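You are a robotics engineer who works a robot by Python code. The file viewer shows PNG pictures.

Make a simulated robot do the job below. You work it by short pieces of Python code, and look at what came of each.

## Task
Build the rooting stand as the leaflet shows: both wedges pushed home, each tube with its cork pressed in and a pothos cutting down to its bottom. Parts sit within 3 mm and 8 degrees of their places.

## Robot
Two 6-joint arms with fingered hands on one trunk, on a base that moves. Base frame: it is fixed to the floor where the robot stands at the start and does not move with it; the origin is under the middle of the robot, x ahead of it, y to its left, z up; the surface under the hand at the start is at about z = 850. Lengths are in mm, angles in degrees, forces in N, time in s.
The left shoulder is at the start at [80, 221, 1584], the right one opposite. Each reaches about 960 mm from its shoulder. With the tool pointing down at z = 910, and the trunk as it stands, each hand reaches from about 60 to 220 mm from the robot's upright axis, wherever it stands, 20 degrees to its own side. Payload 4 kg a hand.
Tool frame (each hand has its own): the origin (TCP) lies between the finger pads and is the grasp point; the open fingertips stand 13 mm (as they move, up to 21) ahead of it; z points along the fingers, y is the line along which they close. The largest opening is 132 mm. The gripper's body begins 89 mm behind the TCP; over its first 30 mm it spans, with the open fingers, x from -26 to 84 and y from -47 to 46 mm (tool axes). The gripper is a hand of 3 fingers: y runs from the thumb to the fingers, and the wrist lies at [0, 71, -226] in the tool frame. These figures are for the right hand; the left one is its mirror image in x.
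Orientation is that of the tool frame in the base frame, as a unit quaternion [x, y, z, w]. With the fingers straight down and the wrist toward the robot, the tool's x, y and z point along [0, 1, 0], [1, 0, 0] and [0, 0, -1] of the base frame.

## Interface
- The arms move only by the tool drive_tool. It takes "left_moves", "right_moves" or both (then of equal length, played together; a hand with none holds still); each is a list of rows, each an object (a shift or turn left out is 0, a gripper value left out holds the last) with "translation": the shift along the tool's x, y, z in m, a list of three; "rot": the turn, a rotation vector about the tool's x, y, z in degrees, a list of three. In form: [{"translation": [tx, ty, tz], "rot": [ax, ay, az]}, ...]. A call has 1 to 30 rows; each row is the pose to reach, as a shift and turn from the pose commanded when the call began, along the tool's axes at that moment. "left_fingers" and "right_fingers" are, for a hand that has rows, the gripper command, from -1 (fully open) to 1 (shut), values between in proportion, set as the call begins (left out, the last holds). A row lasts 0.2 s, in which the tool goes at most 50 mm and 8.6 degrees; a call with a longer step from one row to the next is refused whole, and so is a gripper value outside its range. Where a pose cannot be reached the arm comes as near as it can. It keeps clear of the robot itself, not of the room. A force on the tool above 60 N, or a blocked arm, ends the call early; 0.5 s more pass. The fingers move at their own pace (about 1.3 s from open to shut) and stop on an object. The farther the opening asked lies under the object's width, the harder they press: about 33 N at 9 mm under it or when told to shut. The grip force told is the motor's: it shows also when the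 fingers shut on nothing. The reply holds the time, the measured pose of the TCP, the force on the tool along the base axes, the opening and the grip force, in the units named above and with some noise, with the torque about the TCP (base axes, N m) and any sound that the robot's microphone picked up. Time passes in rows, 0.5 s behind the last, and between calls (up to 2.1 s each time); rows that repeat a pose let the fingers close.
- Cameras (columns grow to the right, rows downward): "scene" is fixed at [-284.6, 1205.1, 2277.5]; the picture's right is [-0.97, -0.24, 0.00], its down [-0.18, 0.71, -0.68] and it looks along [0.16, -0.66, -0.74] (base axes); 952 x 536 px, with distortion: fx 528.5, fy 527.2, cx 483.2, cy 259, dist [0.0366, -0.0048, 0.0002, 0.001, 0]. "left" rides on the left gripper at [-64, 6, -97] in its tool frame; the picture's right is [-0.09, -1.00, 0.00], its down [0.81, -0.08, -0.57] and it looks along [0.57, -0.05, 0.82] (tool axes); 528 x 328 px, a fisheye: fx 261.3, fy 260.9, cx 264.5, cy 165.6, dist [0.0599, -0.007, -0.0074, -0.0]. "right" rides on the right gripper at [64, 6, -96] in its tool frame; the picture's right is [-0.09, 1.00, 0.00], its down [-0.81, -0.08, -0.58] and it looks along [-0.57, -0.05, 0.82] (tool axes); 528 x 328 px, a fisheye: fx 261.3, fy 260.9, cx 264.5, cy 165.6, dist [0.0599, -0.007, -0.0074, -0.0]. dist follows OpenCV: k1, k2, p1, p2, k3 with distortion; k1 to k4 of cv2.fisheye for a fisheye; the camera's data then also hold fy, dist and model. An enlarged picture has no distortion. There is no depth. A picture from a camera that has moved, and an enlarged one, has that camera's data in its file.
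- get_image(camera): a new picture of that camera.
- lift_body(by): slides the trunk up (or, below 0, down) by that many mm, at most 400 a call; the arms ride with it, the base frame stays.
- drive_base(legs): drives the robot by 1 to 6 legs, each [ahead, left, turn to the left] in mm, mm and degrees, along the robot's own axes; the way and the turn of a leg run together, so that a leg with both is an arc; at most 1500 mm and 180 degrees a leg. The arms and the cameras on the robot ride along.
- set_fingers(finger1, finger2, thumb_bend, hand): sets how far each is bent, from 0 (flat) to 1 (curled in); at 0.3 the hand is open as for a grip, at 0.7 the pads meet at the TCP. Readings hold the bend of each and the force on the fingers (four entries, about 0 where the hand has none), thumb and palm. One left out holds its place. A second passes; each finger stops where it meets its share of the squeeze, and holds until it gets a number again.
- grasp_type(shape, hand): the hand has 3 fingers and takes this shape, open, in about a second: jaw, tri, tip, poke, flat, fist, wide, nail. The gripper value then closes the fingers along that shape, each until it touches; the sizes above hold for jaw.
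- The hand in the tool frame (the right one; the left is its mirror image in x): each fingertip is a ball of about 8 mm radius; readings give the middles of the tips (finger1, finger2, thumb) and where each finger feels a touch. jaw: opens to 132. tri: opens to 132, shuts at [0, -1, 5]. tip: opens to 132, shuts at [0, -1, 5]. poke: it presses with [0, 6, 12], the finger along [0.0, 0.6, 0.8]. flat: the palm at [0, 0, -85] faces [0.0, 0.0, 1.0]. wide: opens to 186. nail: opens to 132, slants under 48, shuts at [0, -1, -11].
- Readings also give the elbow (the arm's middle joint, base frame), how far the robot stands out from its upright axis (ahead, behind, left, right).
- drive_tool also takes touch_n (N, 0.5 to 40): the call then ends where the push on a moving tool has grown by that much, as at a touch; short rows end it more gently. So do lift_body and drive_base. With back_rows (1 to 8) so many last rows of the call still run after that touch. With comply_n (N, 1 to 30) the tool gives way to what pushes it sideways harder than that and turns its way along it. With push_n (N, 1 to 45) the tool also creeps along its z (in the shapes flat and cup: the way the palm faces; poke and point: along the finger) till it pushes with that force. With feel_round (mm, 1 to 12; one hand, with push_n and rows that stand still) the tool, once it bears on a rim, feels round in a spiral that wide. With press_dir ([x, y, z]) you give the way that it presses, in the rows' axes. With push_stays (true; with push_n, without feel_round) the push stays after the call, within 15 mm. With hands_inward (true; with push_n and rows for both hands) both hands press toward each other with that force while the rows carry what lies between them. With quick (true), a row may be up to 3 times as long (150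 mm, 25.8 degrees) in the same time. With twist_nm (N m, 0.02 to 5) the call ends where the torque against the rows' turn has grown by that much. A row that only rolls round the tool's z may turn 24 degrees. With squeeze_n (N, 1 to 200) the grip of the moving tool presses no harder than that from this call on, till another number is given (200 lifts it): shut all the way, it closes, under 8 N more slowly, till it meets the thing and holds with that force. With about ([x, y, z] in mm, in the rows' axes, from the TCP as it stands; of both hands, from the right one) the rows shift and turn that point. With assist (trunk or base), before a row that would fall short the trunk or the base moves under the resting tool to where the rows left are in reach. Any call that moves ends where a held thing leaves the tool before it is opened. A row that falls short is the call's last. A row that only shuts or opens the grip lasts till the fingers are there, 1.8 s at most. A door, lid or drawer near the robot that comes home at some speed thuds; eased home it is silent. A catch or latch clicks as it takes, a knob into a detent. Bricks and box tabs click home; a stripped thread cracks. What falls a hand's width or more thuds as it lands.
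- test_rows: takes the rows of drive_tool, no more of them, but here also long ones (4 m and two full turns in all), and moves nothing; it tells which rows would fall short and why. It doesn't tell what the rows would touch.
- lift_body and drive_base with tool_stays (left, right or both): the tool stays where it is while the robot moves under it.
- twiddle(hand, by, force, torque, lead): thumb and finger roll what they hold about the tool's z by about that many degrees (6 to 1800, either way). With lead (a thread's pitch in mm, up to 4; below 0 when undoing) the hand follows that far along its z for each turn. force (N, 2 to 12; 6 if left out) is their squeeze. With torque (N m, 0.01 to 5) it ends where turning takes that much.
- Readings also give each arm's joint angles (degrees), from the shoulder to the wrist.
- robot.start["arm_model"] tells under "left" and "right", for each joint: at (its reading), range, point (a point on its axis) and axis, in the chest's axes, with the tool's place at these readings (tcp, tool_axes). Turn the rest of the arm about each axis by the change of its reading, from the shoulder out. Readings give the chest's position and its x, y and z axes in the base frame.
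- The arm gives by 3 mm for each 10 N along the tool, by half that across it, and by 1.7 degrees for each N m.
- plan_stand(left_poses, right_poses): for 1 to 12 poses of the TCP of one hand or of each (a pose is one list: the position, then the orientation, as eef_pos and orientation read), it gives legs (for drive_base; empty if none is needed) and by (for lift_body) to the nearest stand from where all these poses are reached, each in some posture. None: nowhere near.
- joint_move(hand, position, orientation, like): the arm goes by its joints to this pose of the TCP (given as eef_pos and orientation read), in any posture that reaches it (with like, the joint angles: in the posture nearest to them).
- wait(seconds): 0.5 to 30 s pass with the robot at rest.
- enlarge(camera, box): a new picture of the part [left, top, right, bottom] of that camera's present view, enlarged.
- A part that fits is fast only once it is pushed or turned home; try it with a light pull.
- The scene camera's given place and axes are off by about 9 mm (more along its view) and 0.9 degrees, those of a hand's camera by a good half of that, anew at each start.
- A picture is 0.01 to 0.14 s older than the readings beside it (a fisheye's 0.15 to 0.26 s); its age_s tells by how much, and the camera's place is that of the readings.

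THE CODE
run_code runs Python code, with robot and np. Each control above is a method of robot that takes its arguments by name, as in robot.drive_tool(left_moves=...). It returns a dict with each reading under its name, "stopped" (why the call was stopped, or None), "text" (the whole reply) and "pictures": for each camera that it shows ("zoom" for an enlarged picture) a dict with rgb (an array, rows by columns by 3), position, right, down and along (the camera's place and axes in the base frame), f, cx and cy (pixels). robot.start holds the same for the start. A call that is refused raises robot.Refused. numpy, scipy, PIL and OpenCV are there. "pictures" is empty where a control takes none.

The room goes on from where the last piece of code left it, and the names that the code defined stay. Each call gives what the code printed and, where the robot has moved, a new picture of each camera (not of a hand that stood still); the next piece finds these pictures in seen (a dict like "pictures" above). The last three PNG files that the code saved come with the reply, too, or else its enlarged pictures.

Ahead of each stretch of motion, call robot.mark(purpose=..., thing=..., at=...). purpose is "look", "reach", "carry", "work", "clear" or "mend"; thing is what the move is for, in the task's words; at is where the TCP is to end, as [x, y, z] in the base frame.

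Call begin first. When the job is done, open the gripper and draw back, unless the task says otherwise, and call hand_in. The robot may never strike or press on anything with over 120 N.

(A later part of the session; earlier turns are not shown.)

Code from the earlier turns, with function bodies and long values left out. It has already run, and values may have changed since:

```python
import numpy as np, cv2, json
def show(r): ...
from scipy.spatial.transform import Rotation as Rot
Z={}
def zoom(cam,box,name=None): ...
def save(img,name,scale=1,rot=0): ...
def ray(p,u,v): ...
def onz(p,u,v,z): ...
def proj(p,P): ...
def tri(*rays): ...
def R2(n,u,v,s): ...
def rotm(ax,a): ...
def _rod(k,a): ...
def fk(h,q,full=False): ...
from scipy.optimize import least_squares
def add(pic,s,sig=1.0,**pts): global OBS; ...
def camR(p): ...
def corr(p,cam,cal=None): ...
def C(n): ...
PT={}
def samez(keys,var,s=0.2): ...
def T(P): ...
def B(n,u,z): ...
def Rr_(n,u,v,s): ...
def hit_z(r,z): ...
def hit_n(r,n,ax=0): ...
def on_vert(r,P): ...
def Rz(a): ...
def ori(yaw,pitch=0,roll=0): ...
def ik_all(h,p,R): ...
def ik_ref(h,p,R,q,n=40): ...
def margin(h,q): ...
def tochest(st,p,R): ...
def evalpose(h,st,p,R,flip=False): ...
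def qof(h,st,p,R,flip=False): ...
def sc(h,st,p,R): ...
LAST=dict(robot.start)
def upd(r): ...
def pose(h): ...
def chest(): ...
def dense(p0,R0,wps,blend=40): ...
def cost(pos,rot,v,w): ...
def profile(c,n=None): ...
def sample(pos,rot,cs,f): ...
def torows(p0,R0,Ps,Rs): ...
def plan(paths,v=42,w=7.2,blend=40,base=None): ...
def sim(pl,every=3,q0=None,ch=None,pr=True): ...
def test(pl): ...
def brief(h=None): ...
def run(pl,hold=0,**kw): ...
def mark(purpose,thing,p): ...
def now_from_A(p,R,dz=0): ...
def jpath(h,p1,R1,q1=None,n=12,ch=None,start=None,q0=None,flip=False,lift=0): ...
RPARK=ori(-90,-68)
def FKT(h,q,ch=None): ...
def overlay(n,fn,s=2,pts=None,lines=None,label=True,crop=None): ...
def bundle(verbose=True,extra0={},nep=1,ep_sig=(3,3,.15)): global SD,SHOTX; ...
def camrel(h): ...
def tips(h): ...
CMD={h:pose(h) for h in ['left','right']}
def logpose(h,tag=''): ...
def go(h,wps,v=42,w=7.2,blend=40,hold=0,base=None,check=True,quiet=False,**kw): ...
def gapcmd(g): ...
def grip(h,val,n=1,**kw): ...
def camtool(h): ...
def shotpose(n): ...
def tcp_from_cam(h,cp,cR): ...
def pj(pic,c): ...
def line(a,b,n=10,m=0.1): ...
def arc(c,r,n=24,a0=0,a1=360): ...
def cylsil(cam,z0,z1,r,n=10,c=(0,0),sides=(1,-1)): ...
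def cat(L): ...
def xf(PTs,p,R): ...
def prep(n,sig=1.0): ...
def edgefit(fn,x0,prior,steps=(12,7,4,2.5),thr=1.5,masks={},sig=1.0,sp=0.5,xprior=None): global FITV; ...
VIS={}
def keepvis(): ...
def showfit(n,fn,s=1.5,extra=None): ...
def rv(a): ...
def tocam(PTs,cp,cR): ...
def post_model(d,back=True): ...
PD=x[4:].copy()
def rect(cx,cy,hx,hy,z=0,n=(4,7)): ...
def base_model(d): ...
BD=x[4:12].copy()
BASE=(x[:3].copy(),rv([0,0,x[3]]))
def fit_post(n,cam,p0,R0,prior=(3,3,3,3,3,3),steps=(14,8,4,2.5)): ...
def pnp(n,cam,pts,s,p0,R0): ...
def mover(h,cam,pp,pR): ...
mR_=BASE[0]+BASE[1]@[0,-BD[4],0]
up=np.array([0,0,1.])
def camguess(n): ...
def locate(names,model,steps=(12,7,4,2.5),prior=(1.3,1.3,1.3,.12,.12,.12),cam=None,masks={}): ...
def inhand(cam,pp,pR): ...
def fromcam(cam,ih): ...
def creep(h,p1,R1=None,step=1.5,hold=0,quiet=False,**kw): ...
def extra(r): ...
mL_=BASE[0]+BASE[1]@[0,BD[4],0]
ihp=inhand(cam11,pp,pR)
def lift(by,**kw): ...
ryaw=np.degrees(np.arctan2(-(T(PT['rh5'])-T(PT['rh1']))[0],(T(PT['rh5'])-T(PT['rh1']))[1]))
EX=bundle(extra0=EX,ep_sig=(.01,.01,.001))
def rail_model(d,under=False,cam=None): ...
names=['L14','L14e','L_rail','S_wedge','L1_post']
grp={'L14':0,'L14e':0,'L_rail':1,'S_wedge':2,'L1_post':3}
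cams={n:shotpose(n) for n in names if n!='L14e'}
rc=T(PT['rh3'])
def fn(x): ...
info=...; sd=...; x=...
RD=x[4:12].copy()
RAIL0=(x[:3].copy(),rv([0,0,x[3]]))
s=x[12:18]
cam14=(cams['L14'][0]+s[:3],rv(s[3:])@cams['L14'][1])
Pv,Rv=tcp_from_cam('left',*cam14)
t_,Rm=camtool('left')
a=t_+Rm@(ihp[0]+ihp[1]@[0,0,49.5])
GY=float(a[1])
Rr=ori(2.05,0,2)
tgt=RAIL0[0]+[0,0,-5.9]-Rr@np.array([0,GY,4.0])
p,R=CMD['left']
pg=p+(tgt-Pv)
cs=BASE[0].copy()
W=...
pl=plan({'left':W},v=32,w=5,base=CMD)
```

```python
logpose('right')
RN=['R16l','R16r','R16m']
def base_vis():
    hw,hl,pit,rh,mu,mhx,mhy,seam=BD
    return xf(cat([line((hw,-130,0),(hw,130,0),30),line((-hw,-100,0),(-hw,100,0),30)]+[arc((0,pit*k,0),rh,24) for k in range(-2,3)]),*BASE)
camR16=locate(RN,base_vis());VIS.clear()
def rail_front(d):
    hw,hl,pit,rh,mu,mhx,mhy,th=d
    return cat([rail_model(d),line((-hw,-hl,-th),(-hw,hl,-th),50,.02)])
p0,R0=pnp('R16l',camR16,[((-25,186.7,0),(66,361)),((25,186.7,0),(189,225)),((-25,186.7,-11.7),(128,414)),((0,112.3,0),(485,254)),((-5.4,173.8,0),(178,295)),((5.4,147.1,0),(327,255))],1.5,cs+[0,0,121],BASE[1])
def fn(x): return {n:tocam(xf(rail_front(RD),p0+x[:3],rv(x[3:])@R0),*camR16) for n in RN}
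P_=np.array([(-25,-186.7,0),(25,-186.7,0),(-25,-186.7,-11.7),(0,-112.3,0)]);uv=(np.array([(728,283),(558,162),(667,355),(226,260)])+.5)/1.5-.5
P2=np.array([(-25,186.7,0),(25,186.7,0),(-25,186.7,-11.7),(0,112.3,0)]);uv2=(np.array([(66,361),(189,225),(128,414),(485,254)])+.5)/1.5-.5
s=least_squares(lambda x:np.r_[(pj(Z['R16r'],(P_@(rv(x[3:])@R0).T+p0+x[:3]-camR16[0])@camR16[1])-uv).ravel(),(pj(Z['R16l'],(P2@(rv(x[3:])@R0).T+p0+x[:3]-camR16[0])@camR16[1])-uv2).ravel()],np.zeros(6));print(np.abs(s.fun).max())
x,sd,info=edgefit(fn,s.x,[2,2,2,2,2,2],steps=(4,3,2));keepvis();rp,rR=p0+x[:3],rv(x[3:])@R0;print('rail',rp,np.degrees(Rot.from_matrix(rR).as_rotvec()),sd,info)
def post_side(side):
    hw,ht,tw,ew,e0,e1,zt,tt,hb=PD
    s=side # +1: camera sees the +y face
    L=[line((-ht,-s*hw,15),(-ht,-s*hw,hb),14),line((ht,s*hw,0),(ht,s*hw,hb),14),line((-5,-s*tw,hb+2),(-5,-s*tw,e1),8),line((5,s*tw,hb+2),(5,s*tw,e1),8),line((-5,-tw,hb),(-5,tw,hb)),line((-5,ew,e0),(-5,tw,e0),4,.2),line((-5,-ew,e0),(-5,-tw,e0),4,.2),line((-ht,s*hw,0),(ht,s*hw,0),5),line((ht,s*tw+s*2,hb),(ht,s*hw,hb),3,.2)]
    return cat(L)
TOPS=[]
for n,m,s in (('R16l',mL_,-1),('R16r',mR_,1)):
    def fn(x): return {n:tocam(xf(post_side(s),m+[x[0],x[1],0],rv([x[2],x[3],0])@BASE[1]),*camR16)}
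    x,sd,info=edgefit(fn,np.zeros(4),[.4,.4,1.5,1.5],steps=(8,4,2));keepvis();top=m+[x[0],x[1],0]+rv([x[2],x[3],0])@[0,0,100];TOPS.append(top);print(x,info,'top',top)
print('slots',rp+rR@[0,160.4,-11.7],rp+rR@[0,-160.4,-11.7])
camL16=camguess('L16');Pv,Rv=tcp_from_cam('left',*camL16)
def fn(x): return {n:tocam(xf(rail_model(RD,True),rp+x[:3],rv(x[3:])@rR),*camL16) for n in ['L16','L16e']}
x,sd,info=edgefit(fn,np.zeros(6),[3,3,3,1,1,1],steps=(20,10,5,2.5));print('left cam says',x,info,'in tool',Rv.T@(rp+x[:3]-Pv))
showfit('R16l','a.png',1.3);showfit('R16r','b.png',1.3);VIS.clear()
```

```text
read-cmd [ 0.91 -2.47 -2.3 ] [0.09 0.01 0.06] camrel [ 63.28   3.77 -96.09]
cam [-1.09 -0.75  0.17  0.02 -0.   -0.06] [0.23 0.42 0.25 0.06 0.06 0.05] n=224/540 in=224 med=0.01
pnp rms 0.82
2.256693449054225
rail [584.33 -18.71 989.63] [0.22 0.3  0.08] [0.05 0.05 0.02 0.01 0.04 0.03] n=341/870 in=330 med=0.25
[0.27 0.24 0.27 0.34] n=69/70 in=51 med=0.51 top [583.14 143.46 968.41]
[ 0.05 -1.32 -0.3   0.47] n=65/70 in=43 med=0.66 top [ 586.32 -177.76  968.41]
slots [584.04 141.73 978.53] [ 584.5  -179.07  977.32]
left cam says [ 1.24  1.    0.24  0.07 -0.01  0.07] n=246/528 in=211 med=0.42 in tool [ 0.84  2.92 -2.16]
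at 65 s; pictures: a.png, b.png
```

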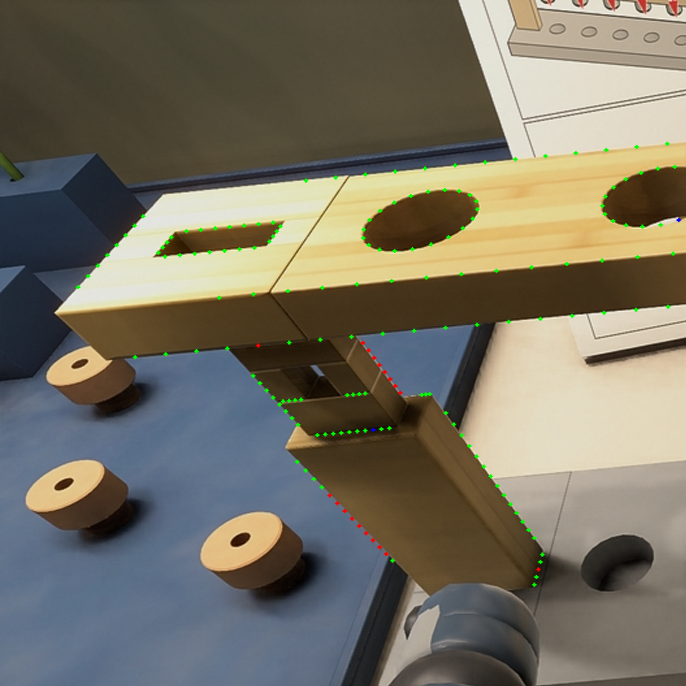

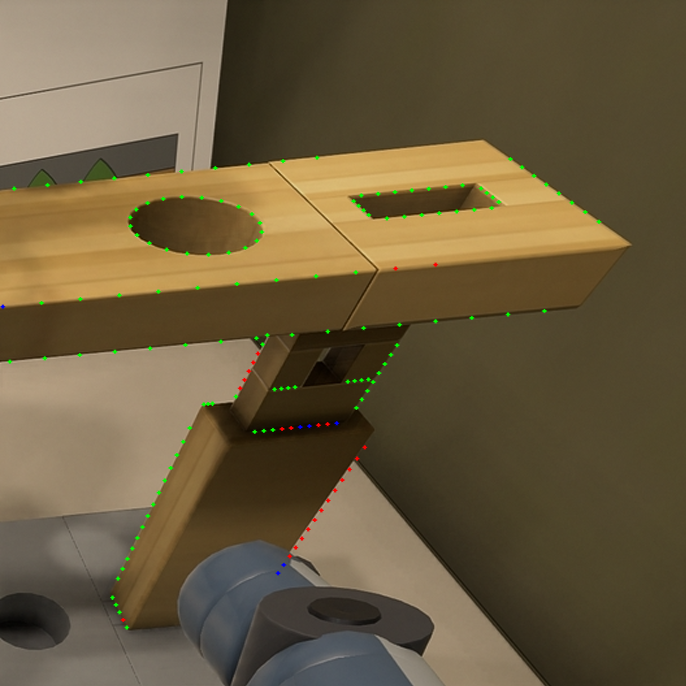

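```python
def mover2(h,pp,pR,Pv=None):
    Pc,Rc=CMD[h];Pv=Pc if Pv is None else Pv
    def f(tp,tR=None):
        dR=np.eye(3) if tR is None else tR@pR.T
        return Pc+(np.array(tp,float)+dR@(Pv-pp)-Pv),dR@Rc
    return f
f=mover2('left',rp,rR)
tg=np.array([584.3,-16.9,950.1])
pl=plan({'left':[f(tg+33*up,BASE[1]),f(tg-4*up,BASE[1])]},v=5,base=CMD);sim(pl,2);test(pl)
```

```text
l 0 [580 -16 987] q [ -39   36   44   25 -110   42] m5 e0.0 dq1 el [ 384  191 1309] wr [ 643  -15 1215]
l 2 [580 -15 979] q [ -39   36   43   24 -108   41] m6 e0.0 dq1 el [ 385  192 1309] wr [ 642  -13 1207]
l 4 [580 -15 969] q [ -39   37   39   24 -106   40] m9 e0.0 dq1 el [ 388  189 1313] wr [ 642  -13 1197]
l 6 [580 -15 959] q [ -39   39   35   24 -103   39] m11 e0.0 dq2 el [ 393  185 1319] wr [ 642  -13 1188]
l 8 [580 -15 950] q [ -39   40   30   24 -101   38] m14 e0.0 dq2 el [ 399  180 1327] wr [ 642  -13 1178]
l 10 [580 -15 945] q [-39  41  28  24 -99  37] m16 e0.0 dq0 el [ 402  177 1332] wr [ 642  -13 1174]
left rows 11 min margin 5.2 max step 2.6
every row is in reach
left fingertips at the last pose, as now bent (base frame): [[596.0, -147.0, 940.0], [600.0, -123.0, 940.0], [539.0, -124.0, 940.0]]
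at 65 s; pictures: scene
```

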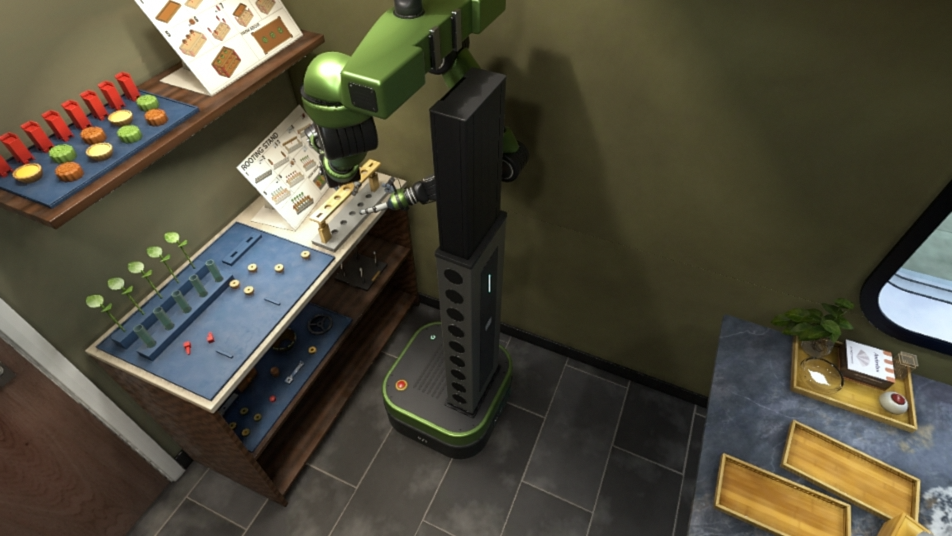

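```python
go('left',[f(tg+33*up,BASE[1])],v=5,quiet=True)
r=creep('left',*f(tg+22*up,BASE[1]),step=1.2,touch_n=2.5)
def railfit(tag,guess):
    Z['R%sl'%tag]=zoom('right',[50,20,190,160]);Z['R%sr'%tag]=zoom('right',[360,0,480,130]);Z['R%sm'%tag]=zoom('right',[140,0,400,190])
    RN=['R%s%s'%(tag,s) for s in 'lrm'];cam=locate(RN,base_vis());VIS.clear()
    def fn(x): return {n:tocam(xf(rail_front(RD),guess+x[:3],rv(x[3:])@BASE[1]),*cam) for n in RN}
    x,sd,info=edgefit(fn,np.zeros(6),[2,2,2,1,1,1],steps=(16,10,5,2.5));keepvis();print('rail',guess+x[:3],x[3:],info)
    showfit(RN[0],'a.png',1.1);showfit(RN[1],'b.png',1.1);VIS.clear()
    return guess+x[:3],rv(x[3:])@BASE[1]
rp2,rR2=railfit('17',tg+22*up)
```

```text
left t69.6 p [581.74 -14.5  970.2 ] y [1.   0.02 0.04] z [ 0.04 -0.01 -1.  ] F [ 0.59 -0.39 -0.5 ] gap 46.0 gf 32.7 q [ -38.8   36.2   41.8   24.6 -107.1   40.8]
   moved [ -1.55   1.12 -10.8 ] asked [  0.   0. -11.] M [-0.02 -0.04 -0.01]
cam [-1.57 -0.64  0.24  0.02 -0.04 -0.04] [0.23 0.42 0.25 0.06 0.06 0.05] n=224/540 in=224 med=0.02
rail [583.98 -16.29 973.89] [-0.28  0.23  0.03] n=357/870 in=336 med=0.25
at 70 s; pictures: scene, left, a.png, b.png
```

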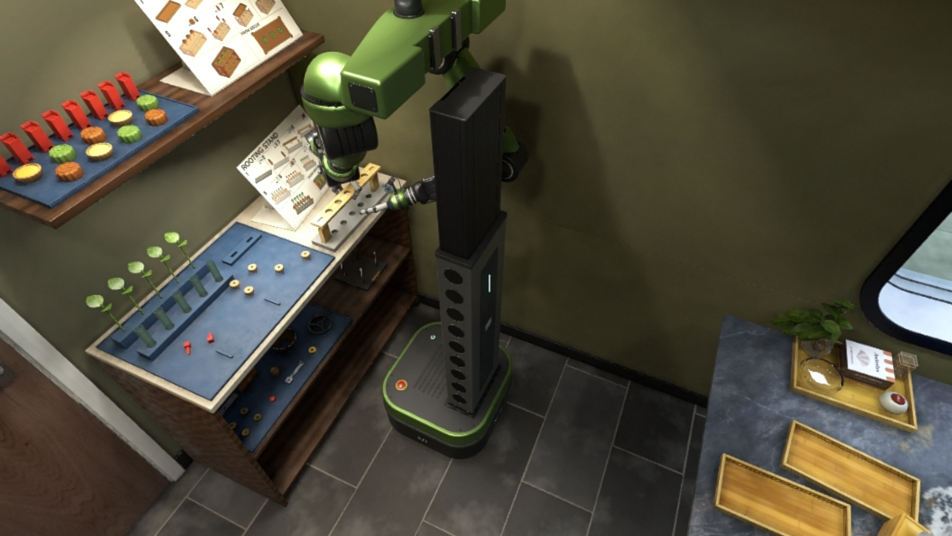

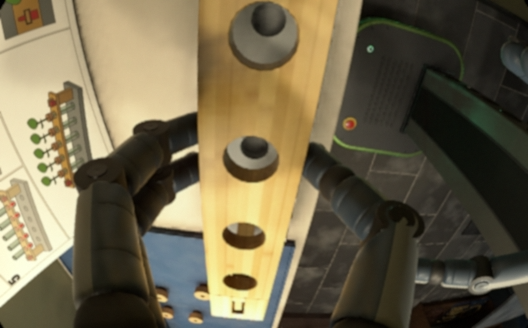

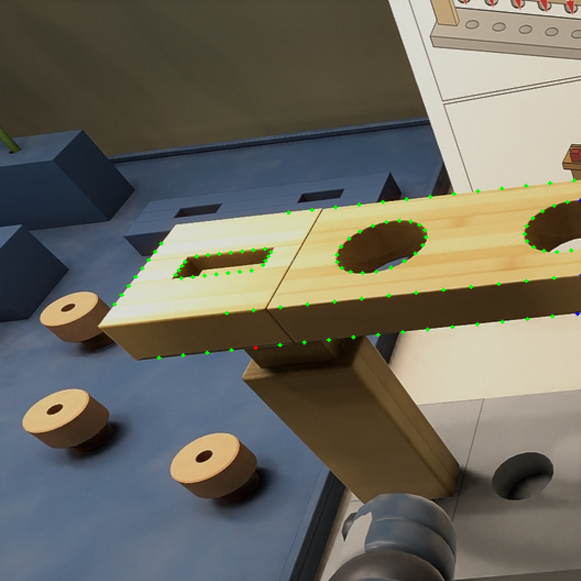

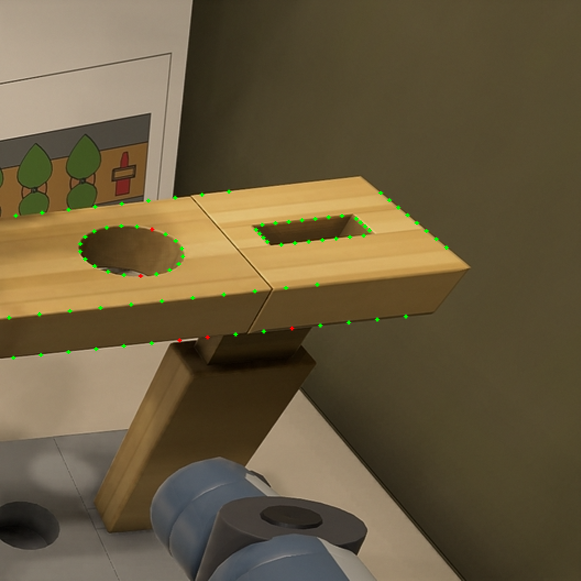

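```python
p,R=CMD['left']
creep('left',p-20*up,step=3,touch_n=4,quiet=True)
r=creep('left',p-30*up,step=0.9,touch_n=8)
rp2,rR2=railfit('18',tg)
```

```text
>> ["stopped in row 8 (left hand): the force on the tool changed by as much as was asked; the commanded pose now lies on the row's line, as far along as the tool got"]
left t73.7 p [583.27 -15.01 948.5 ] y [1.   0.02 0.04] z [ 0.04 -0.01 -1.  ] F [-1.77  0.66  2.  ] gap 45.9 gf 33.3 q [ -38.7   39.5   32.1   23.9 -101.2   38.1]
   moved [ 0.59  1.14 -2.  ] asked [  0.   0. -10.] M [-0.01  0.06  0.01]
cam [-2.13 -0.12  0.47 -0.02 -0.02 -0.07] [0.24 0.45 0.27 0.06 0.07 0.06] n=223/540 in=219 med=0.04
rail [584.45 -16.51 950.59] [-0.02  0.23  0.01] n=354/870 in=323 med=0.25
at 74 s; pictures: scene, left, a.png, b.png
```

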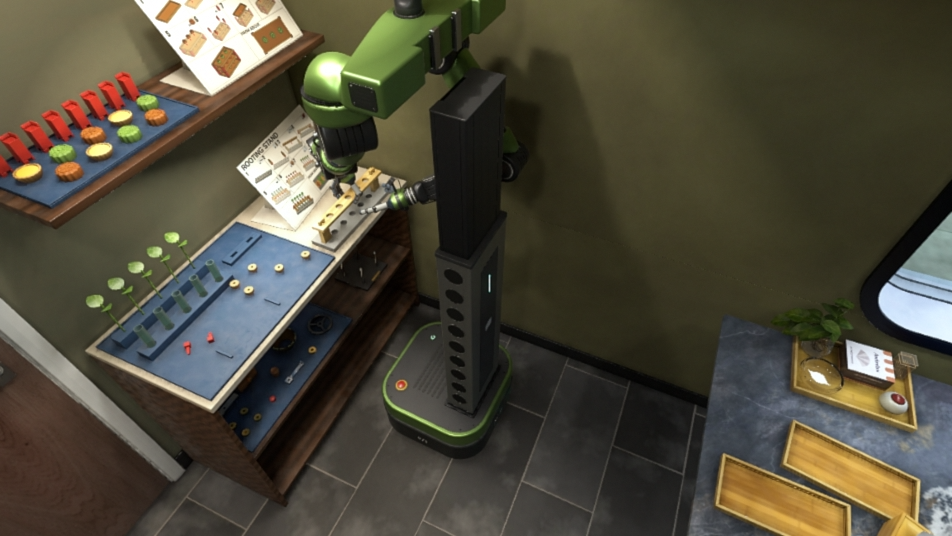

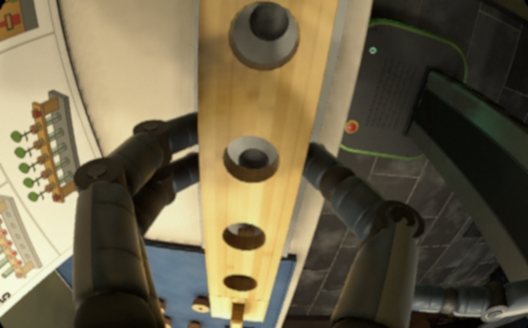

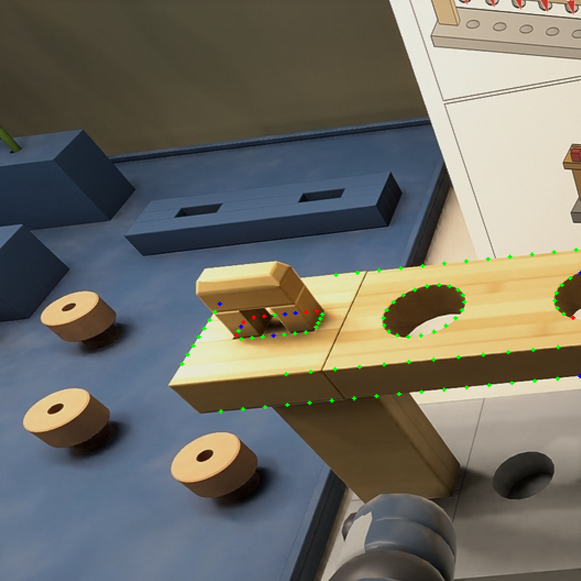

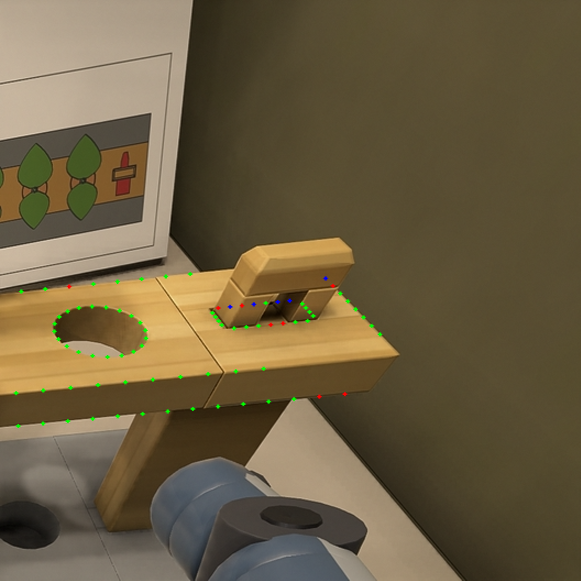

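```python
def wpts(d):
    hl,hw,hh,sw,sh,L,tl,tw,tz0,tz1=d;o={}
    for s,sn in((1,'p'),(-1,'m')):
        o['ft'+sn]=(hl,s*hw,hh);o['bt'+sn]=(-hl,s*hw,hh);o['fb'+sn]=(hl,s*hw,0);o['bb'+sn]=(-hl,s*hw,0)
        o['st'+sn]=(hl,s*sw,sh);o['sb'+sn]=(hl,s*sw,0);o['kt'+sn]=(hl+L-tl,s*sw,sh);o['kb'+sn]=(hl+L-tl,s*sw,0);o['tt'+sn]=(hl+L,s*tw,tz1);o['tb'+sn]=(hl+L,s*tw,tz0)
    return {k:np.array(v,float) for k,v in o.items()}
WO=[('L_wedge',2,1,dict(ftp=(626,583),ftm=(730,571),btm=(783,667),btp=(681,679),fbm=(779,485),bbm=(833,576),stp=(664,537),stm=(724,531),ttp=(599,357),ttm=(631,351),tbm=(648,322),ktp=(602,416),kbm=(690,370))),
('L14w',1.5,1,dict(ftm=(511,268),btm=(620,331),btp=(540,395),ftp=(432,333),fbm=(555,167),bbm=(659,230),stm=(510,231),sbm=(537,180),stp=(466,265))),
('L14w',1.5,0,dict(tbp=(453,543),ttp=(437,579),ttm=(416,593),ktp=(389,568),ktm=(359,595),kbp=(416,515),fbp=(311,440),sbp=(305,456),stp=(283,512))),
('L_wedge',2,0,dict(btm=(193,580),btp=(283,570),ftp=(331,657),ftm=(242,667),bbp=(337,492),fbp=(387,577),bbm=(247,503),ttp=(424,759),ttm=(396,759),tbp=(443,728),ktm=(352,733),kbp=(431,685)))]
wc={'L_wedge':shotpose('L_wedge'),'L14w':cam14}
def res(x):
    o=wpts(x[7:]);r=[]
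    for n,s,i,pts in WO:
        P=np.array([o[k] for k in pts])@rv([0,0,x[3*i+2]]).T+[x[3*i],x[3*i+1],x[6]]
        r.append((pj(Z[n],(P-wc[n][0])@wc[n][1])-((np.array(list(pts.values()))+.5)/s-.5)).ravel())
    return np.concatenate(r)
s=least_squares(res,[684,697,138,637,650,-39,856.5,7,7,15,4.3,9,24,6,2.3,1,7],loss='soft_l1');print(s.x,np.sqrt((s.fun**2).mean()))
WD=s.x[7:].copy();WG=[(np.array([s.x[3*i],s.x[3*i+1],s.x[6]]),s.x[3*i+2]) for i in range(2)]
st=(111,130,0,1450)
for a in (0,15,25,35):
    print('pitch',a)
    for nm,p,R in [('w2',WG[1][0]+[0,0,14],ori(WG[1][1]+90,a)),('w1',WG[0][0]+[0,0,14],ori(WG[0][1]+90,a)),('R',(560,-177,964),ori(90.6,a)),('L',(557,144,964),ori(90.6,a))]:
        print('  ',nm,evalpose('left',st,p,R))
print(evalpose('right',st,(462,-20,985),RPARK))
```

```text
[684.59 694.85 139.4  637.63 648.83 -39.36 857.04   7.1    7.6   15.14   4.15   8.03  24.36   6.86   2.38  -0.21   5.29] 1.654554136081273
pitch 0
   w2 m  -4 D 699 q[  36   40   40   11 -119   17] el[ 406  510 1190] wr[ 674  703 1097]
   w1 m  12 D 639 q[  33   24   67  -13  -54 -160] el[ 344  453 1125] wr[ 631  641 1097]
   R m  32 D 641 q[-51  34  67  25 -69 140] el[ 337  162 1162] wr[ 551 -106 1190]
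   L m  18 D 467 q[-21   4 111  37 -97 122] el[ 243  329 1079] wr[ 548  215 1190]
pitch 15
   w2 m  -4 D 693 q[  41   37   44   20 -119    8] el[ 379  521 1176] wr[ 629  741 1089]
   w1 m  18 D 659 q[  27   28   60  -31  -57 -154] el[ 372  447 1138] wr[ 675  603 1089]
   R m  32 D 613 q[-56  28  76  12 -63 140] el[ 303  176 1138] wr[ 493 -107 1182]
   L m  27 D 428 q[-24  -5 119  30 -84 115] el[ 192  348 1074] wr[ 490  214 1182]
pitch 25
   w2 m  -3 D 696 q[  45   37   42   26 -118    1] el[ 367  531 1175] wr[ 601  764 1076]
   w1 m  22 D 679 q[  24   32   51  -42  -59 -149] el[ 396  443 1153] wr[ 703  579 1075]
   R m  31 D 602 q[-59  24  79   3 -58 140] el[ 282  187 1125] wr[ 456 -107 1168]
   L m  24 D 412 q[-27 -11 123  26 -74 110] el[ 158  365 1075] wr[ 453  214 1168]
pitch 35
   w2 m  -1 D 704 q[  48   38   36   31 -116   -7] el[ 361  547 1181] wr[ 574  786 1056]
   w1 m  29 D 703 q[  21   38   38  -53  -60 -143] el[ 428  443 1178] wr[ 729  557 1056]
   R m  29 D 597 q[-63  21  80  -8 -51 142] el[ 265  197 1116] wr[ 422 -108 1149]
   L m  23 D 405 q[-30 -16 124  22 -61 106] el[ 128  384 1079] wr[ 419  213 1149]
m  15 D 385 q[  0 -51 128  79 -40  14] el[ -80  -93 1182] wr[ 245  -91 1069]
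at 74 s; pictures: none, as the robot has not moved
```

```python
for z in (1450,1470,1490):
    st=(111,130,0,z)
    for a in (10,25):
        print(z,a,[evalpose('left',st,p,R)[:11] for p,R in [(WG[1][0]+[0,0,14],ori(WG[1][1]+90,a,5)),(WG[1][0]+[0,0,34],ori(WG[1][1]+90,a,9)),(WG[0][0]+[0,0,14],ori(WG[0][1]+90,a,5)),((560,-177,964),ori(90.6,a,5)),((557,144,964),ori(90.6,a,5))]])
for z in (1450,1470,1490,1530):
    st=(111,130,0,z)
    for yw in (120,150,180):
        print(z,yw,[evalpose('left',st,p,ori(y))[:11] for p,y in [((765,746,970),yw),((765,746,1010),yw),((775,465,970),yw-30),((585,-129,970),yw-70),((585,-129,1075),yw-70),((583,96,970),yw-50),((583,96,1075),yw-50)]])
```

```text
1450 10 ['m  -4 D 674', 'm  -6 D 648', 'm  15 D 664', 'm  29 D 633', 'm  24 D 443']
1450 25 ['m  -2 D 676', 'm  -4 D 650', 'm  22 D 692', 'm  28 D 614', 'm  24 D 415']
1470 10 ['m   0 D 685', 'm  -2 D 659', 'm  16 D 675', 'm  30 D 642', 'm  27 D 454']
1470 25 ['m   1 D 687', 'm   0 D 661', 'm -15 D 703', 'm  28 D 623', 'm  27 D 428']
1490 10 ['m   4 D 696', 'm   0 D 670', 'm  19 D 686', 'm  31 D 650', 'm  30 D 467']
1490 25 ['m   5 D 699', 'm   2 D 673', 'm  25 D 714', 'm  28 D 633', 'm  30 D 442']
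1450 120 ['far 749', 'far 737', 'm   7 D 662', 'm  21 D 661', 'm   9 D 628', 'm  10 D 521', 'm  -1 D 479']
1450 150 ['m  24 D 715', 'm  35 D 702', 'm  22 D 628', 'm  35 D 629', 'm  23 D 595', 'm  26 D 491', 'm  11 D 446']
1450 180 ['m  36 D 687', 'm  33 D 674', 'm  36 D 599', 'm  14 D 609', 'm  10 D 573', 'm  10 D 473', 'm   6 D 426']
1470 120 ['far 756', 'far 743', 'm   9 D 670', 'm  23 D 669', 'm  11 D 633', 'm  12 D 531', 'm   0 D 485']
1470 150 ['far 722', 'm  31 D 708', 'm  24 D 636', 'm  38 D 638', 'm  25 D 600', 'm  28 D 502', 'm  14 D 453']
1470 180 ['m  38 D 695', 'm  34 D 680', 'm  38 D 607', 'm  15 D 617', 'm  11 D 578', 'm  10 D 484', 'm   6 D 433']
1490 120 ['far 764', 'far 749', 'm  12 D 678', 'm  26 D 677', 'm  13 D 639', 'm  14 D 542', 'm   2 D 493']
1490 150 ['far 730', 'm  24 D 715', 'm  27 D 645', 'm  41 D 646', 'm  27 D 606', 'm  31 D 513', 'm  17 D 461']
1490 180 ['m  35 D 703', 'm  36 D 687', 'm  39 D 617', 'm  16 D 626', 'm  11 D 584', 'm  11 D 495', 'm   7 D 441']
1530 120 ['far 780', 'far 764', 'm  19 D 696', 'm  32 D 696', 'm  18 D 652', 'm  19 D 565', 'm   7 D 509']
1530 150 ['far 747', 'far 730', 'm  32 D 665', 'm  47 D 666', 'm  32 D 620', 'm  37 D 537', 'm  22 D 479']
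1530 180 ['far 721', 'm  35 D 703', 'm  43 D 637', 'm  18 D 646', 'm  13 D 599', 'm  13 D 520', 'm   9 D 460']
at 74 s; pictures: none, as the robot has not moved
```

```python
p,R=CMD['left'];STAND=(rp2.copy(),BASE[1].copy())
mark('clear','rail',p+[0,0,50])
grip('left',gapcmd(72))
w2p,w2y=WG[1];hov=w2p+[0,0,14+40+97]
W=[(p+[0,0,30],ori(1,0,4),10),(p+[0,40,75],ori(20,8,14),50),((590,300,1045),ori(55,20,28),120),(hov,ori(w2y+90,20,16))]
pl=plan({'left':W},base=CMD);sim(pl,4)
mark('reach','first wedge',w2p+[0,0,14])
go('left',W)
lift(-97,tool_stays='right')
r=upd(robot.grasp_type(shape='tip',hand='left'));extra(r);print(LAST['left_fingertips'],LAST['left_bend'])
Z['L19']=zoom('left',[200,60,330,190]);overlay('L19','a.png',1.5,{k:w2p+rv([0,0,w2y])@v for k,v in wpts(WD).items()},label=False)
```

```text
left t74.9 p [582.92 -15.28 947.3 ] y [1.   0.02 0.04] z [ 0.04 -0.01 -1.  ] F [ 0.33 -0.14  0.4 ] gap 70.9 gf 0.0 q [ -38.8   39.2   32.4   23.9 -101.2   38.1]
   tips [[-11.7, 42.9, 5.2], [11.8, 42.8, 6.6], [0.5, -45.3, 4.6]] ff [0.0, 0.0, 0.0, 0.1, 0.1, 0.1] []
l 0 [580 -15 964] q [ -39   37   39   24 -105   40] m10 e0.0 dq6 el [ 386  189 1312] wr [ 638  -13 1194]
l 4 [ 581   44 1023] q [ -35   15   85   26 -106   61] m8 e0.0 dq8 el [ 296  274 1236] wr [ 579   78 1257]
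l 8 [ 587  204 1037] q [-19  -3 108  22 -99  65] m15 e0.0 dq4 el [ 205  343 1212] wr [ 526  230 1264]
l 12 [ 600  368 1037] q [  7  -7 111  24 -99  49] m15 e0.0 dq7 el [ 179  348 1211] wr [ 517  388 1257]
l 16 [ 621  529 1021] q [  31    7   93   27 -111   25] m4 e0.0 dq6 el [ 257  392 1221] wr [ 551  570 1243]
l 20 [ 638  649 1008] q [  42   24   67   23 -112    9] m3 e0.0 dq3 el [ 325  474 1261] wr [ 579  705 1230]
left rows 21 min margin 2.3 max step 15.4
left t80.6 p [ 639.3   650.19 1006.7 ] y [0.54 0.81 0.26] z [ 0.43  0.   -0.9 ] F [-0.14 -0.33  0.4 ] gap 71.2 gf 0.1 q [  42.2   23.1   68.9   23.6 -112.7    9.5]
   read-cmd [ 1.67  1.36 -1.34] [-0.13  0.15  0.13] camrel [-64.15   3.55 -98.17]
left t82.8 p [638.04 649.83 911.4 ] y [0.54 0.81 0.26] z [ 0.43  0.   -0.9 ] F [ 0.14 -0.69 -0.2 ] gap 71.2 gf 0.1 q [  42.3   23.1   68.9   23.6 -112.7    9.4]
right t82.8 p [462.95 -20.3  986.7 ] y [-0. -1.  0.] z [ 0.93 -0.   -0.38] F [ 0.25  0.26 -0.6 ] gap 132.0 gf 0.0 q [  0.3 -48.  120.5  84.3 -40.4   7.1]
[ 112.7   131.67 1489.8 ] [-743.0, 97.0]
[[-12.1, 73.7, 5.5], [12.4, 72.9, 4.6], [0.5, -73.9, 3.5]] [0.31, 0.3, 0.31]
at 84 s; pictures: scene, left, a.png
```

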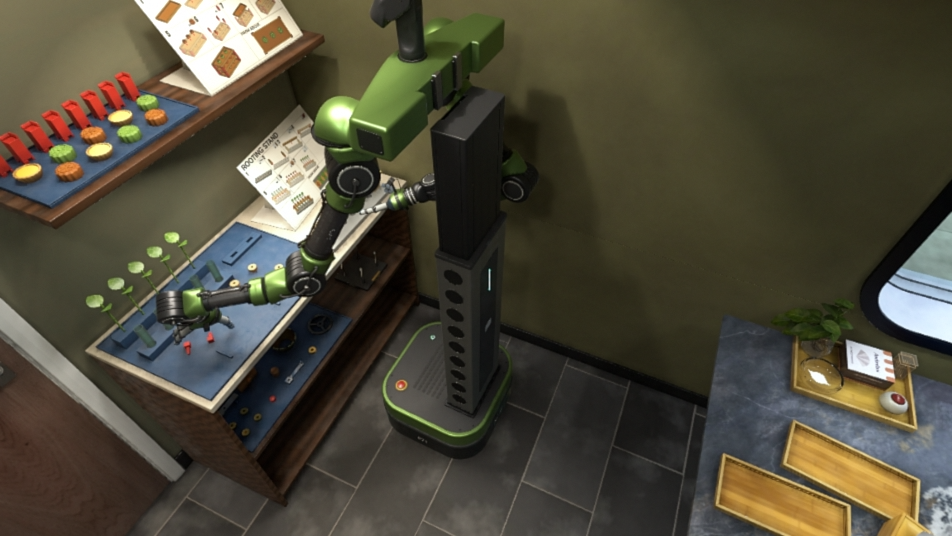

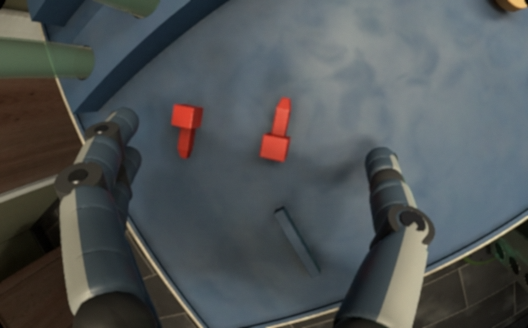

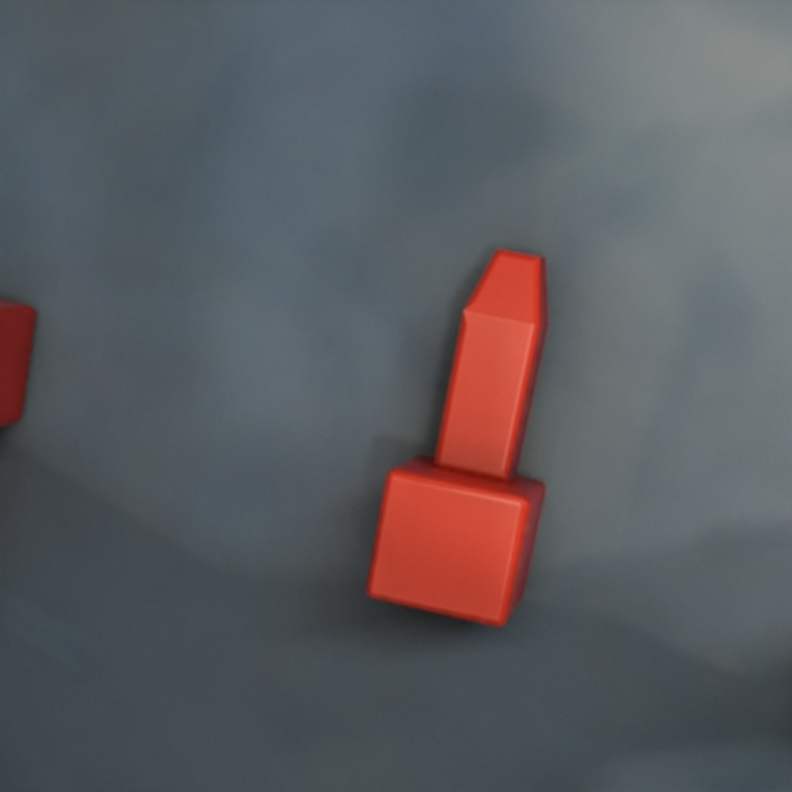

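```python
from scipy.spatial import ConvexHull
def wedge_edges(d,cam):
    """silhouette edges (as index pairs) seen from cam (wedge axes)"""
    o=wpts(d);head=[k for k in o if k[0] in 'fb'];sh=[k for k in o if k[0] in 'skt']
    c=np.array([12,0,5.])-cam;c/=np.linalg.norm(c);a=np.cross(c,[1,0.1,0.03]);a/=np.linalg.norm(a);b=np.cross(c,a)
    P2=lambda P:np.stack([(P-cam)@a/((P-cam)@c),(P-cam)@b/((P-cam)@c)],-1)*100
    H=[ConvexHull(P2(np.array([o[k] for k in g]))) for g in(head,sh)];E=[]
    for gi,g in enumerate((head,sh)):
        v=list(H[gi].vertices)
        for i,j in zip(v,v[1:]+v[:1]):
            A,Bb=o[g[i]],o[g[j]];n=max(2,int(np.linalg.norm(A-Bb)/1.8))
            for t in np.linspace(.15,.85,n):
                q=P2(A+(Bb-A)*t)
                if (H[1-gi].equations[:,:2]@q+H[1-gi].equations[:,2]).max()>0.4: E.append((g[i],g[j],t))
    return E
def wedge_model(d,E):
    o=wpts(d);A=np.array([o[e[0]] for e in E]);Bb=np.array([o[e[1]] for e in E]);t=np.array([e[2] for e in E])[:,None]
    return A+(Bb-A)*t,(Bb-A)/np.linalg.norm(Bb-A,axis=1)[:,None]
def redonly(n):
    """a copy of picture n whose edges are those of the red parts"""
    p=dict(Z[n]);im=p['rgb'].astype(float);m=np.clip(((im[...,0]-0.5*(im[...,1]+im[...,2]))/(im.sum(2)+30)*3-0.15)*1.2,0,0.75)/0.75
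    m=np.clip((im[...,0]-1.75*np.maximum(im[...,1],im[...,2]))/(im[...,0]+20)/0.5+0.5,0,1)
    p['rgb']=np.repeat((m*255).astype(np.uint8)[...,None],3,2);p.pop('_s',None);Z[n+'_r']=p;return n+'_r'
Z['L19b']=zoom('left',[140,85,230,175])
cam19=camguess('L19')
V=[('L19',cam19,1),('L19b',cam19,0),('L14w',cam14,1),('L_wedge',wc['L_wedge'],0),('L_wedge2',wc['L_wedge'],1)];Z['L_wedge2']=dict(Z['L_wedge'])
Es={n:wedge_edges(WD,rv([0,0,WG[i][1]]).T@(c[0]-WG[i][0])) for n,c,i in V}
def fn(x):
    out={}
    for n,c,i in V:
        s=x[17:20] if n[:3]=='L19' else 0
        out[n]=tocam(xf(wedge_model(x[7:17],Es[n]),np.array([x[3*i],x[3*i+1],x[6]]),rv([0,0,x[3*i+2]])),c[0]+s,c[1])
    return out
x0=np.r_[WG[0][0][:2],WG[0][1],WG[1][0][:2],WG[1][1],856.6,WD,0,0,0];x0[15]=1.0
x,sd,info=edgefit(fn,x0,[.5,.5,2,.5,.5,2,.3]+[.5]*10+[1.3]*3,steps=(20,12,6,3,2),thr=5);keepvis();print(x,'\n',sd,info)
WD=x[7:17].copy();WG=[(np.array([x[3*i],x[3*i+1],x[6]]),x[3*i+2]) for i in range(2)];cam19=(cam19[0]+x[17:20],cam19[1])
showfit('L19','a.png',1.3);VIS.clear()
Pv,Rv=tcp_from_cam('left',*cam19);print(Pv,CMD['left'][0],camtool('left')[0])
```

```text
[684.56 694.32 139.1  637.49 648.64 -38.89 856.96   7.04   7.67  15.78   4.17   8.52  24.61   6.9    2.32  -0.13   5.53  -0.1   -1.62   0.26] 
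 [0.05 0.13 0.09 0.04 0.11 0.1  0.11 0.02 0.03 0.07 0.02 0.07 0.06 0.13 0.06 0.13 0.11 0.04 0.13 0.16] n=300/320 in=288 med=0.26
[639.64 648.81 910.73] [637.63 648.83 911.04] [ -69.13    3.67 -103.78]
at 84 s; pictures: a.png
```

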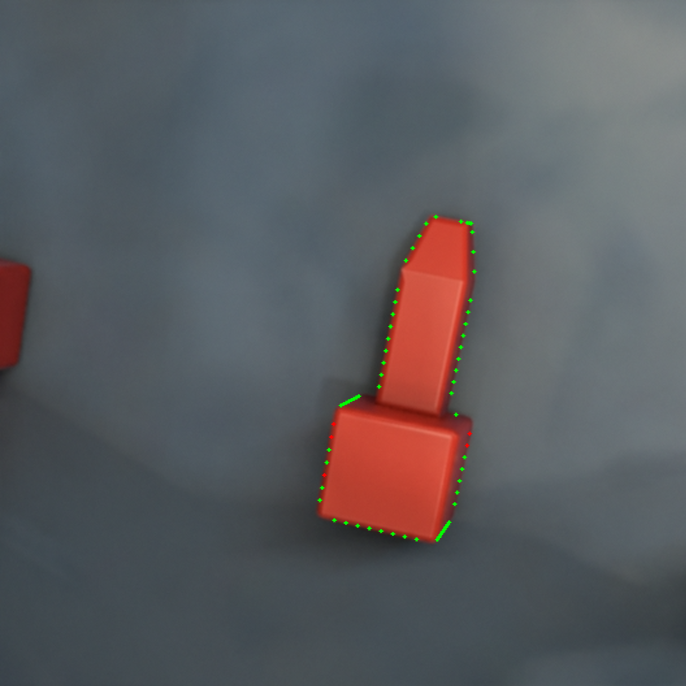

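```python
w2p,w2y=WG[1];Rw=ori(w2y+90,20,5);off=CMD['left'][0]-Pv
tgt=w2p+rv([0,0,w2y])@[-1.2,0,10.5];pg=tgt-Rw@np.array([0,GY,4.2])+off
go('left',[(pg+[0,0,17],ori(w2y+90,20,8))],v=10,fingers=gapcmd(34),hold=1)
print(LAST['left_fingertips'],LAST['left_bend'])
Z['L20']=zoom('left',[160,60,370,270]);save(Z['L20'],'a.png',1.5)
```

```text
left t85.3 p [632.03 647.8  887.4 ] y [0.58 0.8  0.13] z [ 0.35 -0.1  -0.93] F [-0.51 -0.   -0.5 ] gap 36.6 gf 0.1 q [  43.    29.    55.2   23.2 -113.5    5.9]
   read-cmd [ 0.52  0.01 -1.07] [ 0.03 -0.13 -0.06] camrel [-63.39   7.11 -96.68]
[[-12.6, 26.0, 5.0], [12.4, 25.9, 4.8], [0.1, -26.3, 3.7]] [0.59, 0.59, 0.59]
at 85 s; pictures: scene, left, a.png
```

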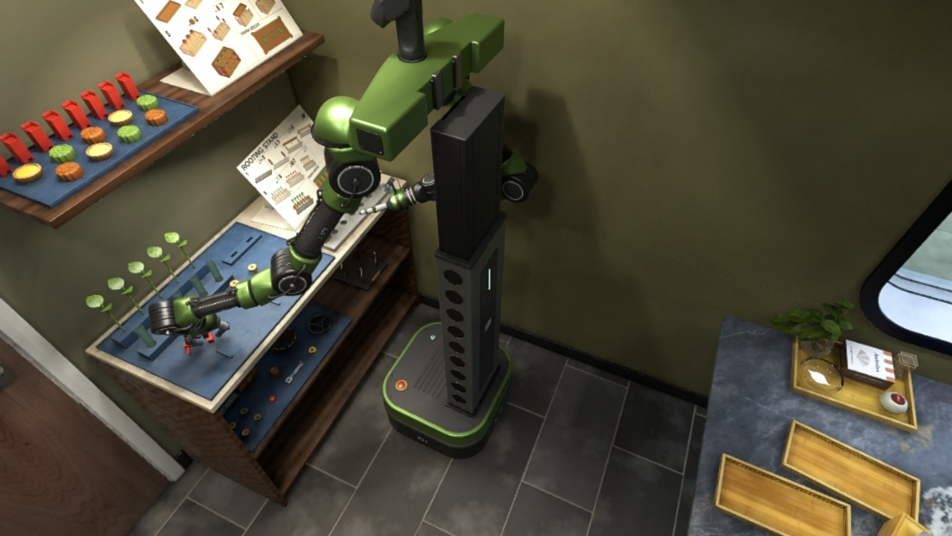

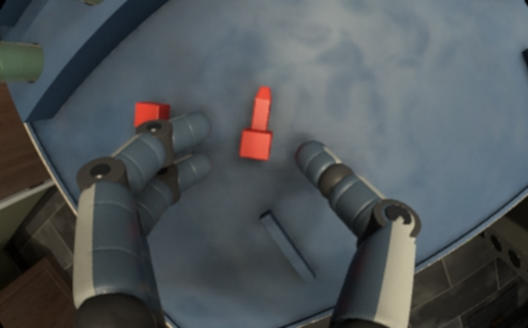

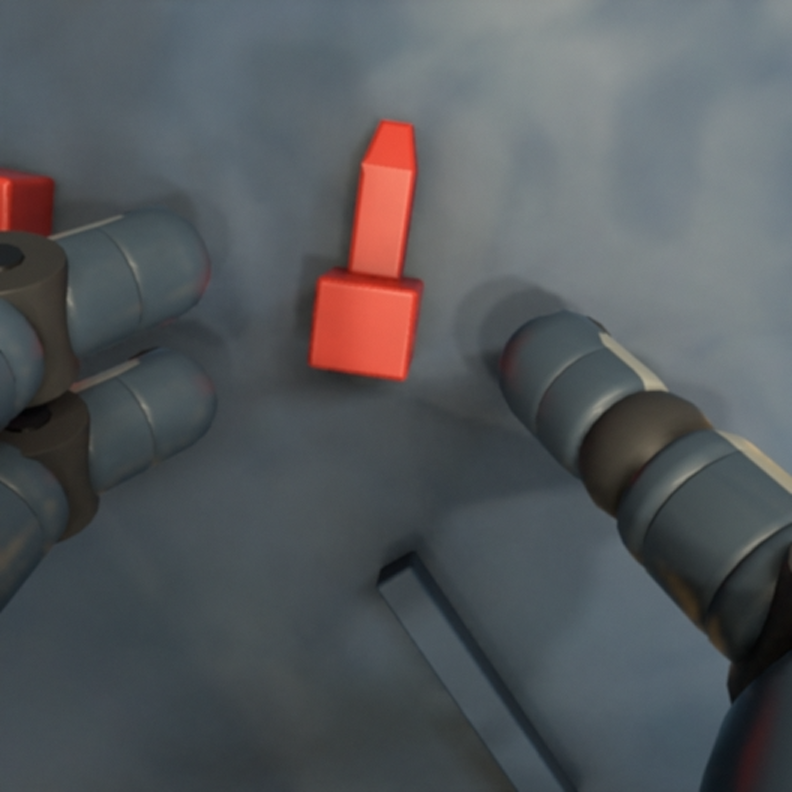

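```python
def fit_wedge(views,p0,R0,prior,steps=(16,8,4,2.5)):
    Es={n:wedge_edges(WD,R0.T@(c[0]-p0)) for n,c in views}
    def fn(x): return {n:tocam(xf(wedge_model(WD,Es[n]),p0+x[:3],rv(x[3:])@R0),*c) for n,c in views}
    x,sd,info=edgefit(fn,np.zeros(6),prior,steps=steps,thr=5);keepvis();R=rv(x[3:])@R0
    print('wedge',p0+x[:3],Rot.from_matrix(R).as_euler('ZYX',degrees=True),sd,info);return p0+x[:3],R
cam20=camguess('L20');wp,wR=fit_wedge([('L20',cam20)],w2p,rv([0,0,w2y]),(2,2,1.2,.1,.1,1));VIS.clear()
Pv,Rv=tcp_from_cam('left',*cam20);off=CMD['left'][0]-Pv;print(off)
Rw=ori(w2y+90,0,4);tgt=wp+[0,0,10.4];pg=tgt-Rw@np.array([0,GY,4.2])+off
pl=plan({'left':[(pg+[0,0,8],ori(w2y+90,5,6),4),(pg,Rw)]},v=6,w=6,base=CMD);sim(pl,1);test(pl)
```

```text
wedge [637.07 650.11 855.78] [-38.76   0.     0.05] [0.03 0.05 0.25 0.1  0.1  0.12] n=67/69 in=67 med=0.26
[-1.57 -1.34  1.43]
l 0 [632 648 887] q [  42   30   54   22 -113    7] m1 e0.0 dq1 el [ 351  499 1185] wr [ 601  724 1109]
l 1 [632 647 885] q [  40   31   52   19 -113   10] m1 e0.0 dq3 el [ 361  498 1189] wr [ 617  714 1111]
l 2 [633 647 881] q [  38   33   49   15 -113   13] m1 e0.0 dq3 el [ 374  497 1197] wr [ 637  702 1111]
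l 3 [634 646 877] q [  36   36   44   12 -112   15] m2 e0.0 dq5 el [ 388  499 1208] wr [ 654  693 1108]
l 4 [634 646 873] q [  35   38   39   10 -111   16] m3 e0.0 dq4 el [ 399  503 1218] wr [ 664  690 1103]
l 5 [634 646 872] q [  35   39   37   10 -110   17] m4 e0.0 dq2 el [ 404  504 1222] wr [ 668  689 1102]
left rows 6 min margin 1.7 max step 5.1
every row is in reach
left fingertips at the last pose, as now bent (base frame): [[778.0, 516.0, 868.0], [763.0, 535.0, 868.0], [731.0, 493.0, 866.0]]
at 85 s; pictures: scene
```

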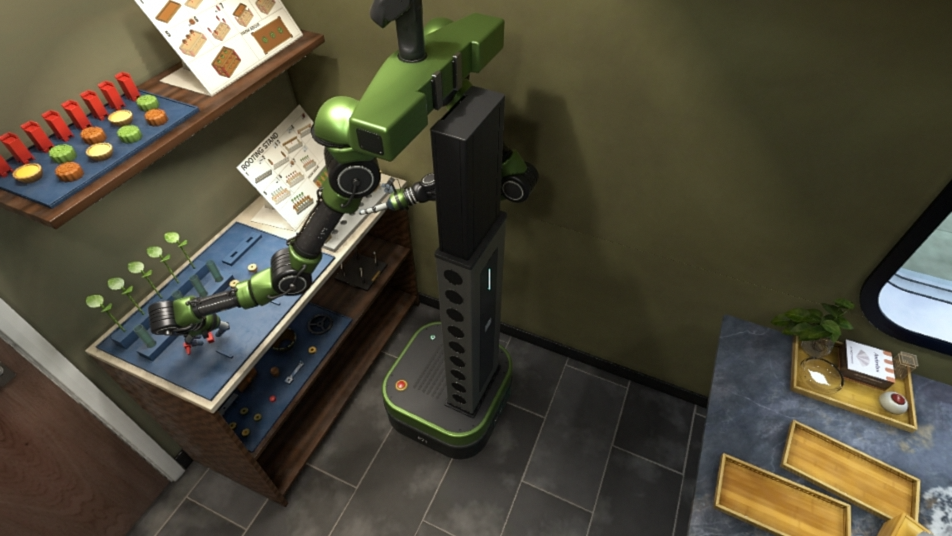

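```python
go('left',[(pg+[0,0,8],ori(w2y+90,5,6),4),(pg,Rw)],v=6,w=6,fingers=gapcmd(26),touch_n=4)
grip('left',1.0,squeeze_n=14)
Z['L21']=zoom('left',[200,90,330,220])
cam21=camguess('L21');Pv,Rv=tcp_from_cam('left',*cam21)
wp,wR=fit_wedge([('L21',cam21)],Pv+Rv@np.array([0,GY,4.2])-[0,0,10.4],rv([0,0,w2y]),(2,2,1.5,3,3,3));print('in tool',Rv.T@(wp-Pv))
showfit('L21','a.png',1.5)
```

```text
>> ["stopped in row 6 (left hand): the force on the tool changed by as much as was asked; the commanded pose now lies on the row's line, as far along as the tool got"]
left t87.3 p [635.5  646.26 874.7 ] y [0.62 0.78 0.07] z [ 0.06  0.04 -1.  ] F [ 0.37 -0.33  1.9 ] gap 25.6 gf 0.0 q [  35.6   36.9   41.4   10.8 -112.4   16.1]
   read-cmd [0. 0. 0.] [0. 0. 0.] camrel [-62.11   5.23 -97.56]
left t88.6 p [635.11 646.69 874.4 ] y [0.62 0.78 0.08] z [ 0.06  0.05 -1.  ] F [ 0.35 -0.74  0.9 ] gap 10.4 gf 12.9 q [  35.5   36.8   41.7   10.5 -112.5   16.3]
   tips [[-12.5, 15.3, 4.9], [11.8, 6.1, 2.1], [0.2, -10.4, 2.2]] ff [8.3, 2.0, 0.1, 0.0, 8.9, 0.1] [('left_touch', [[-9.1, 10.4, 6.6], [5.4, 4.6, 3.5], [-1.3, -4.1, 3.4]])]
wedge [638.23 642.99 861.15] [-32.41 -29.93 -21.89] [0.15 0.19 0.34 0.31 0.44 0.41] n=27/67 in=18 med=0.38
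in tool [-4.23 -1.66 13.12]
at 89 s; pictures: scene, left, a.png
```

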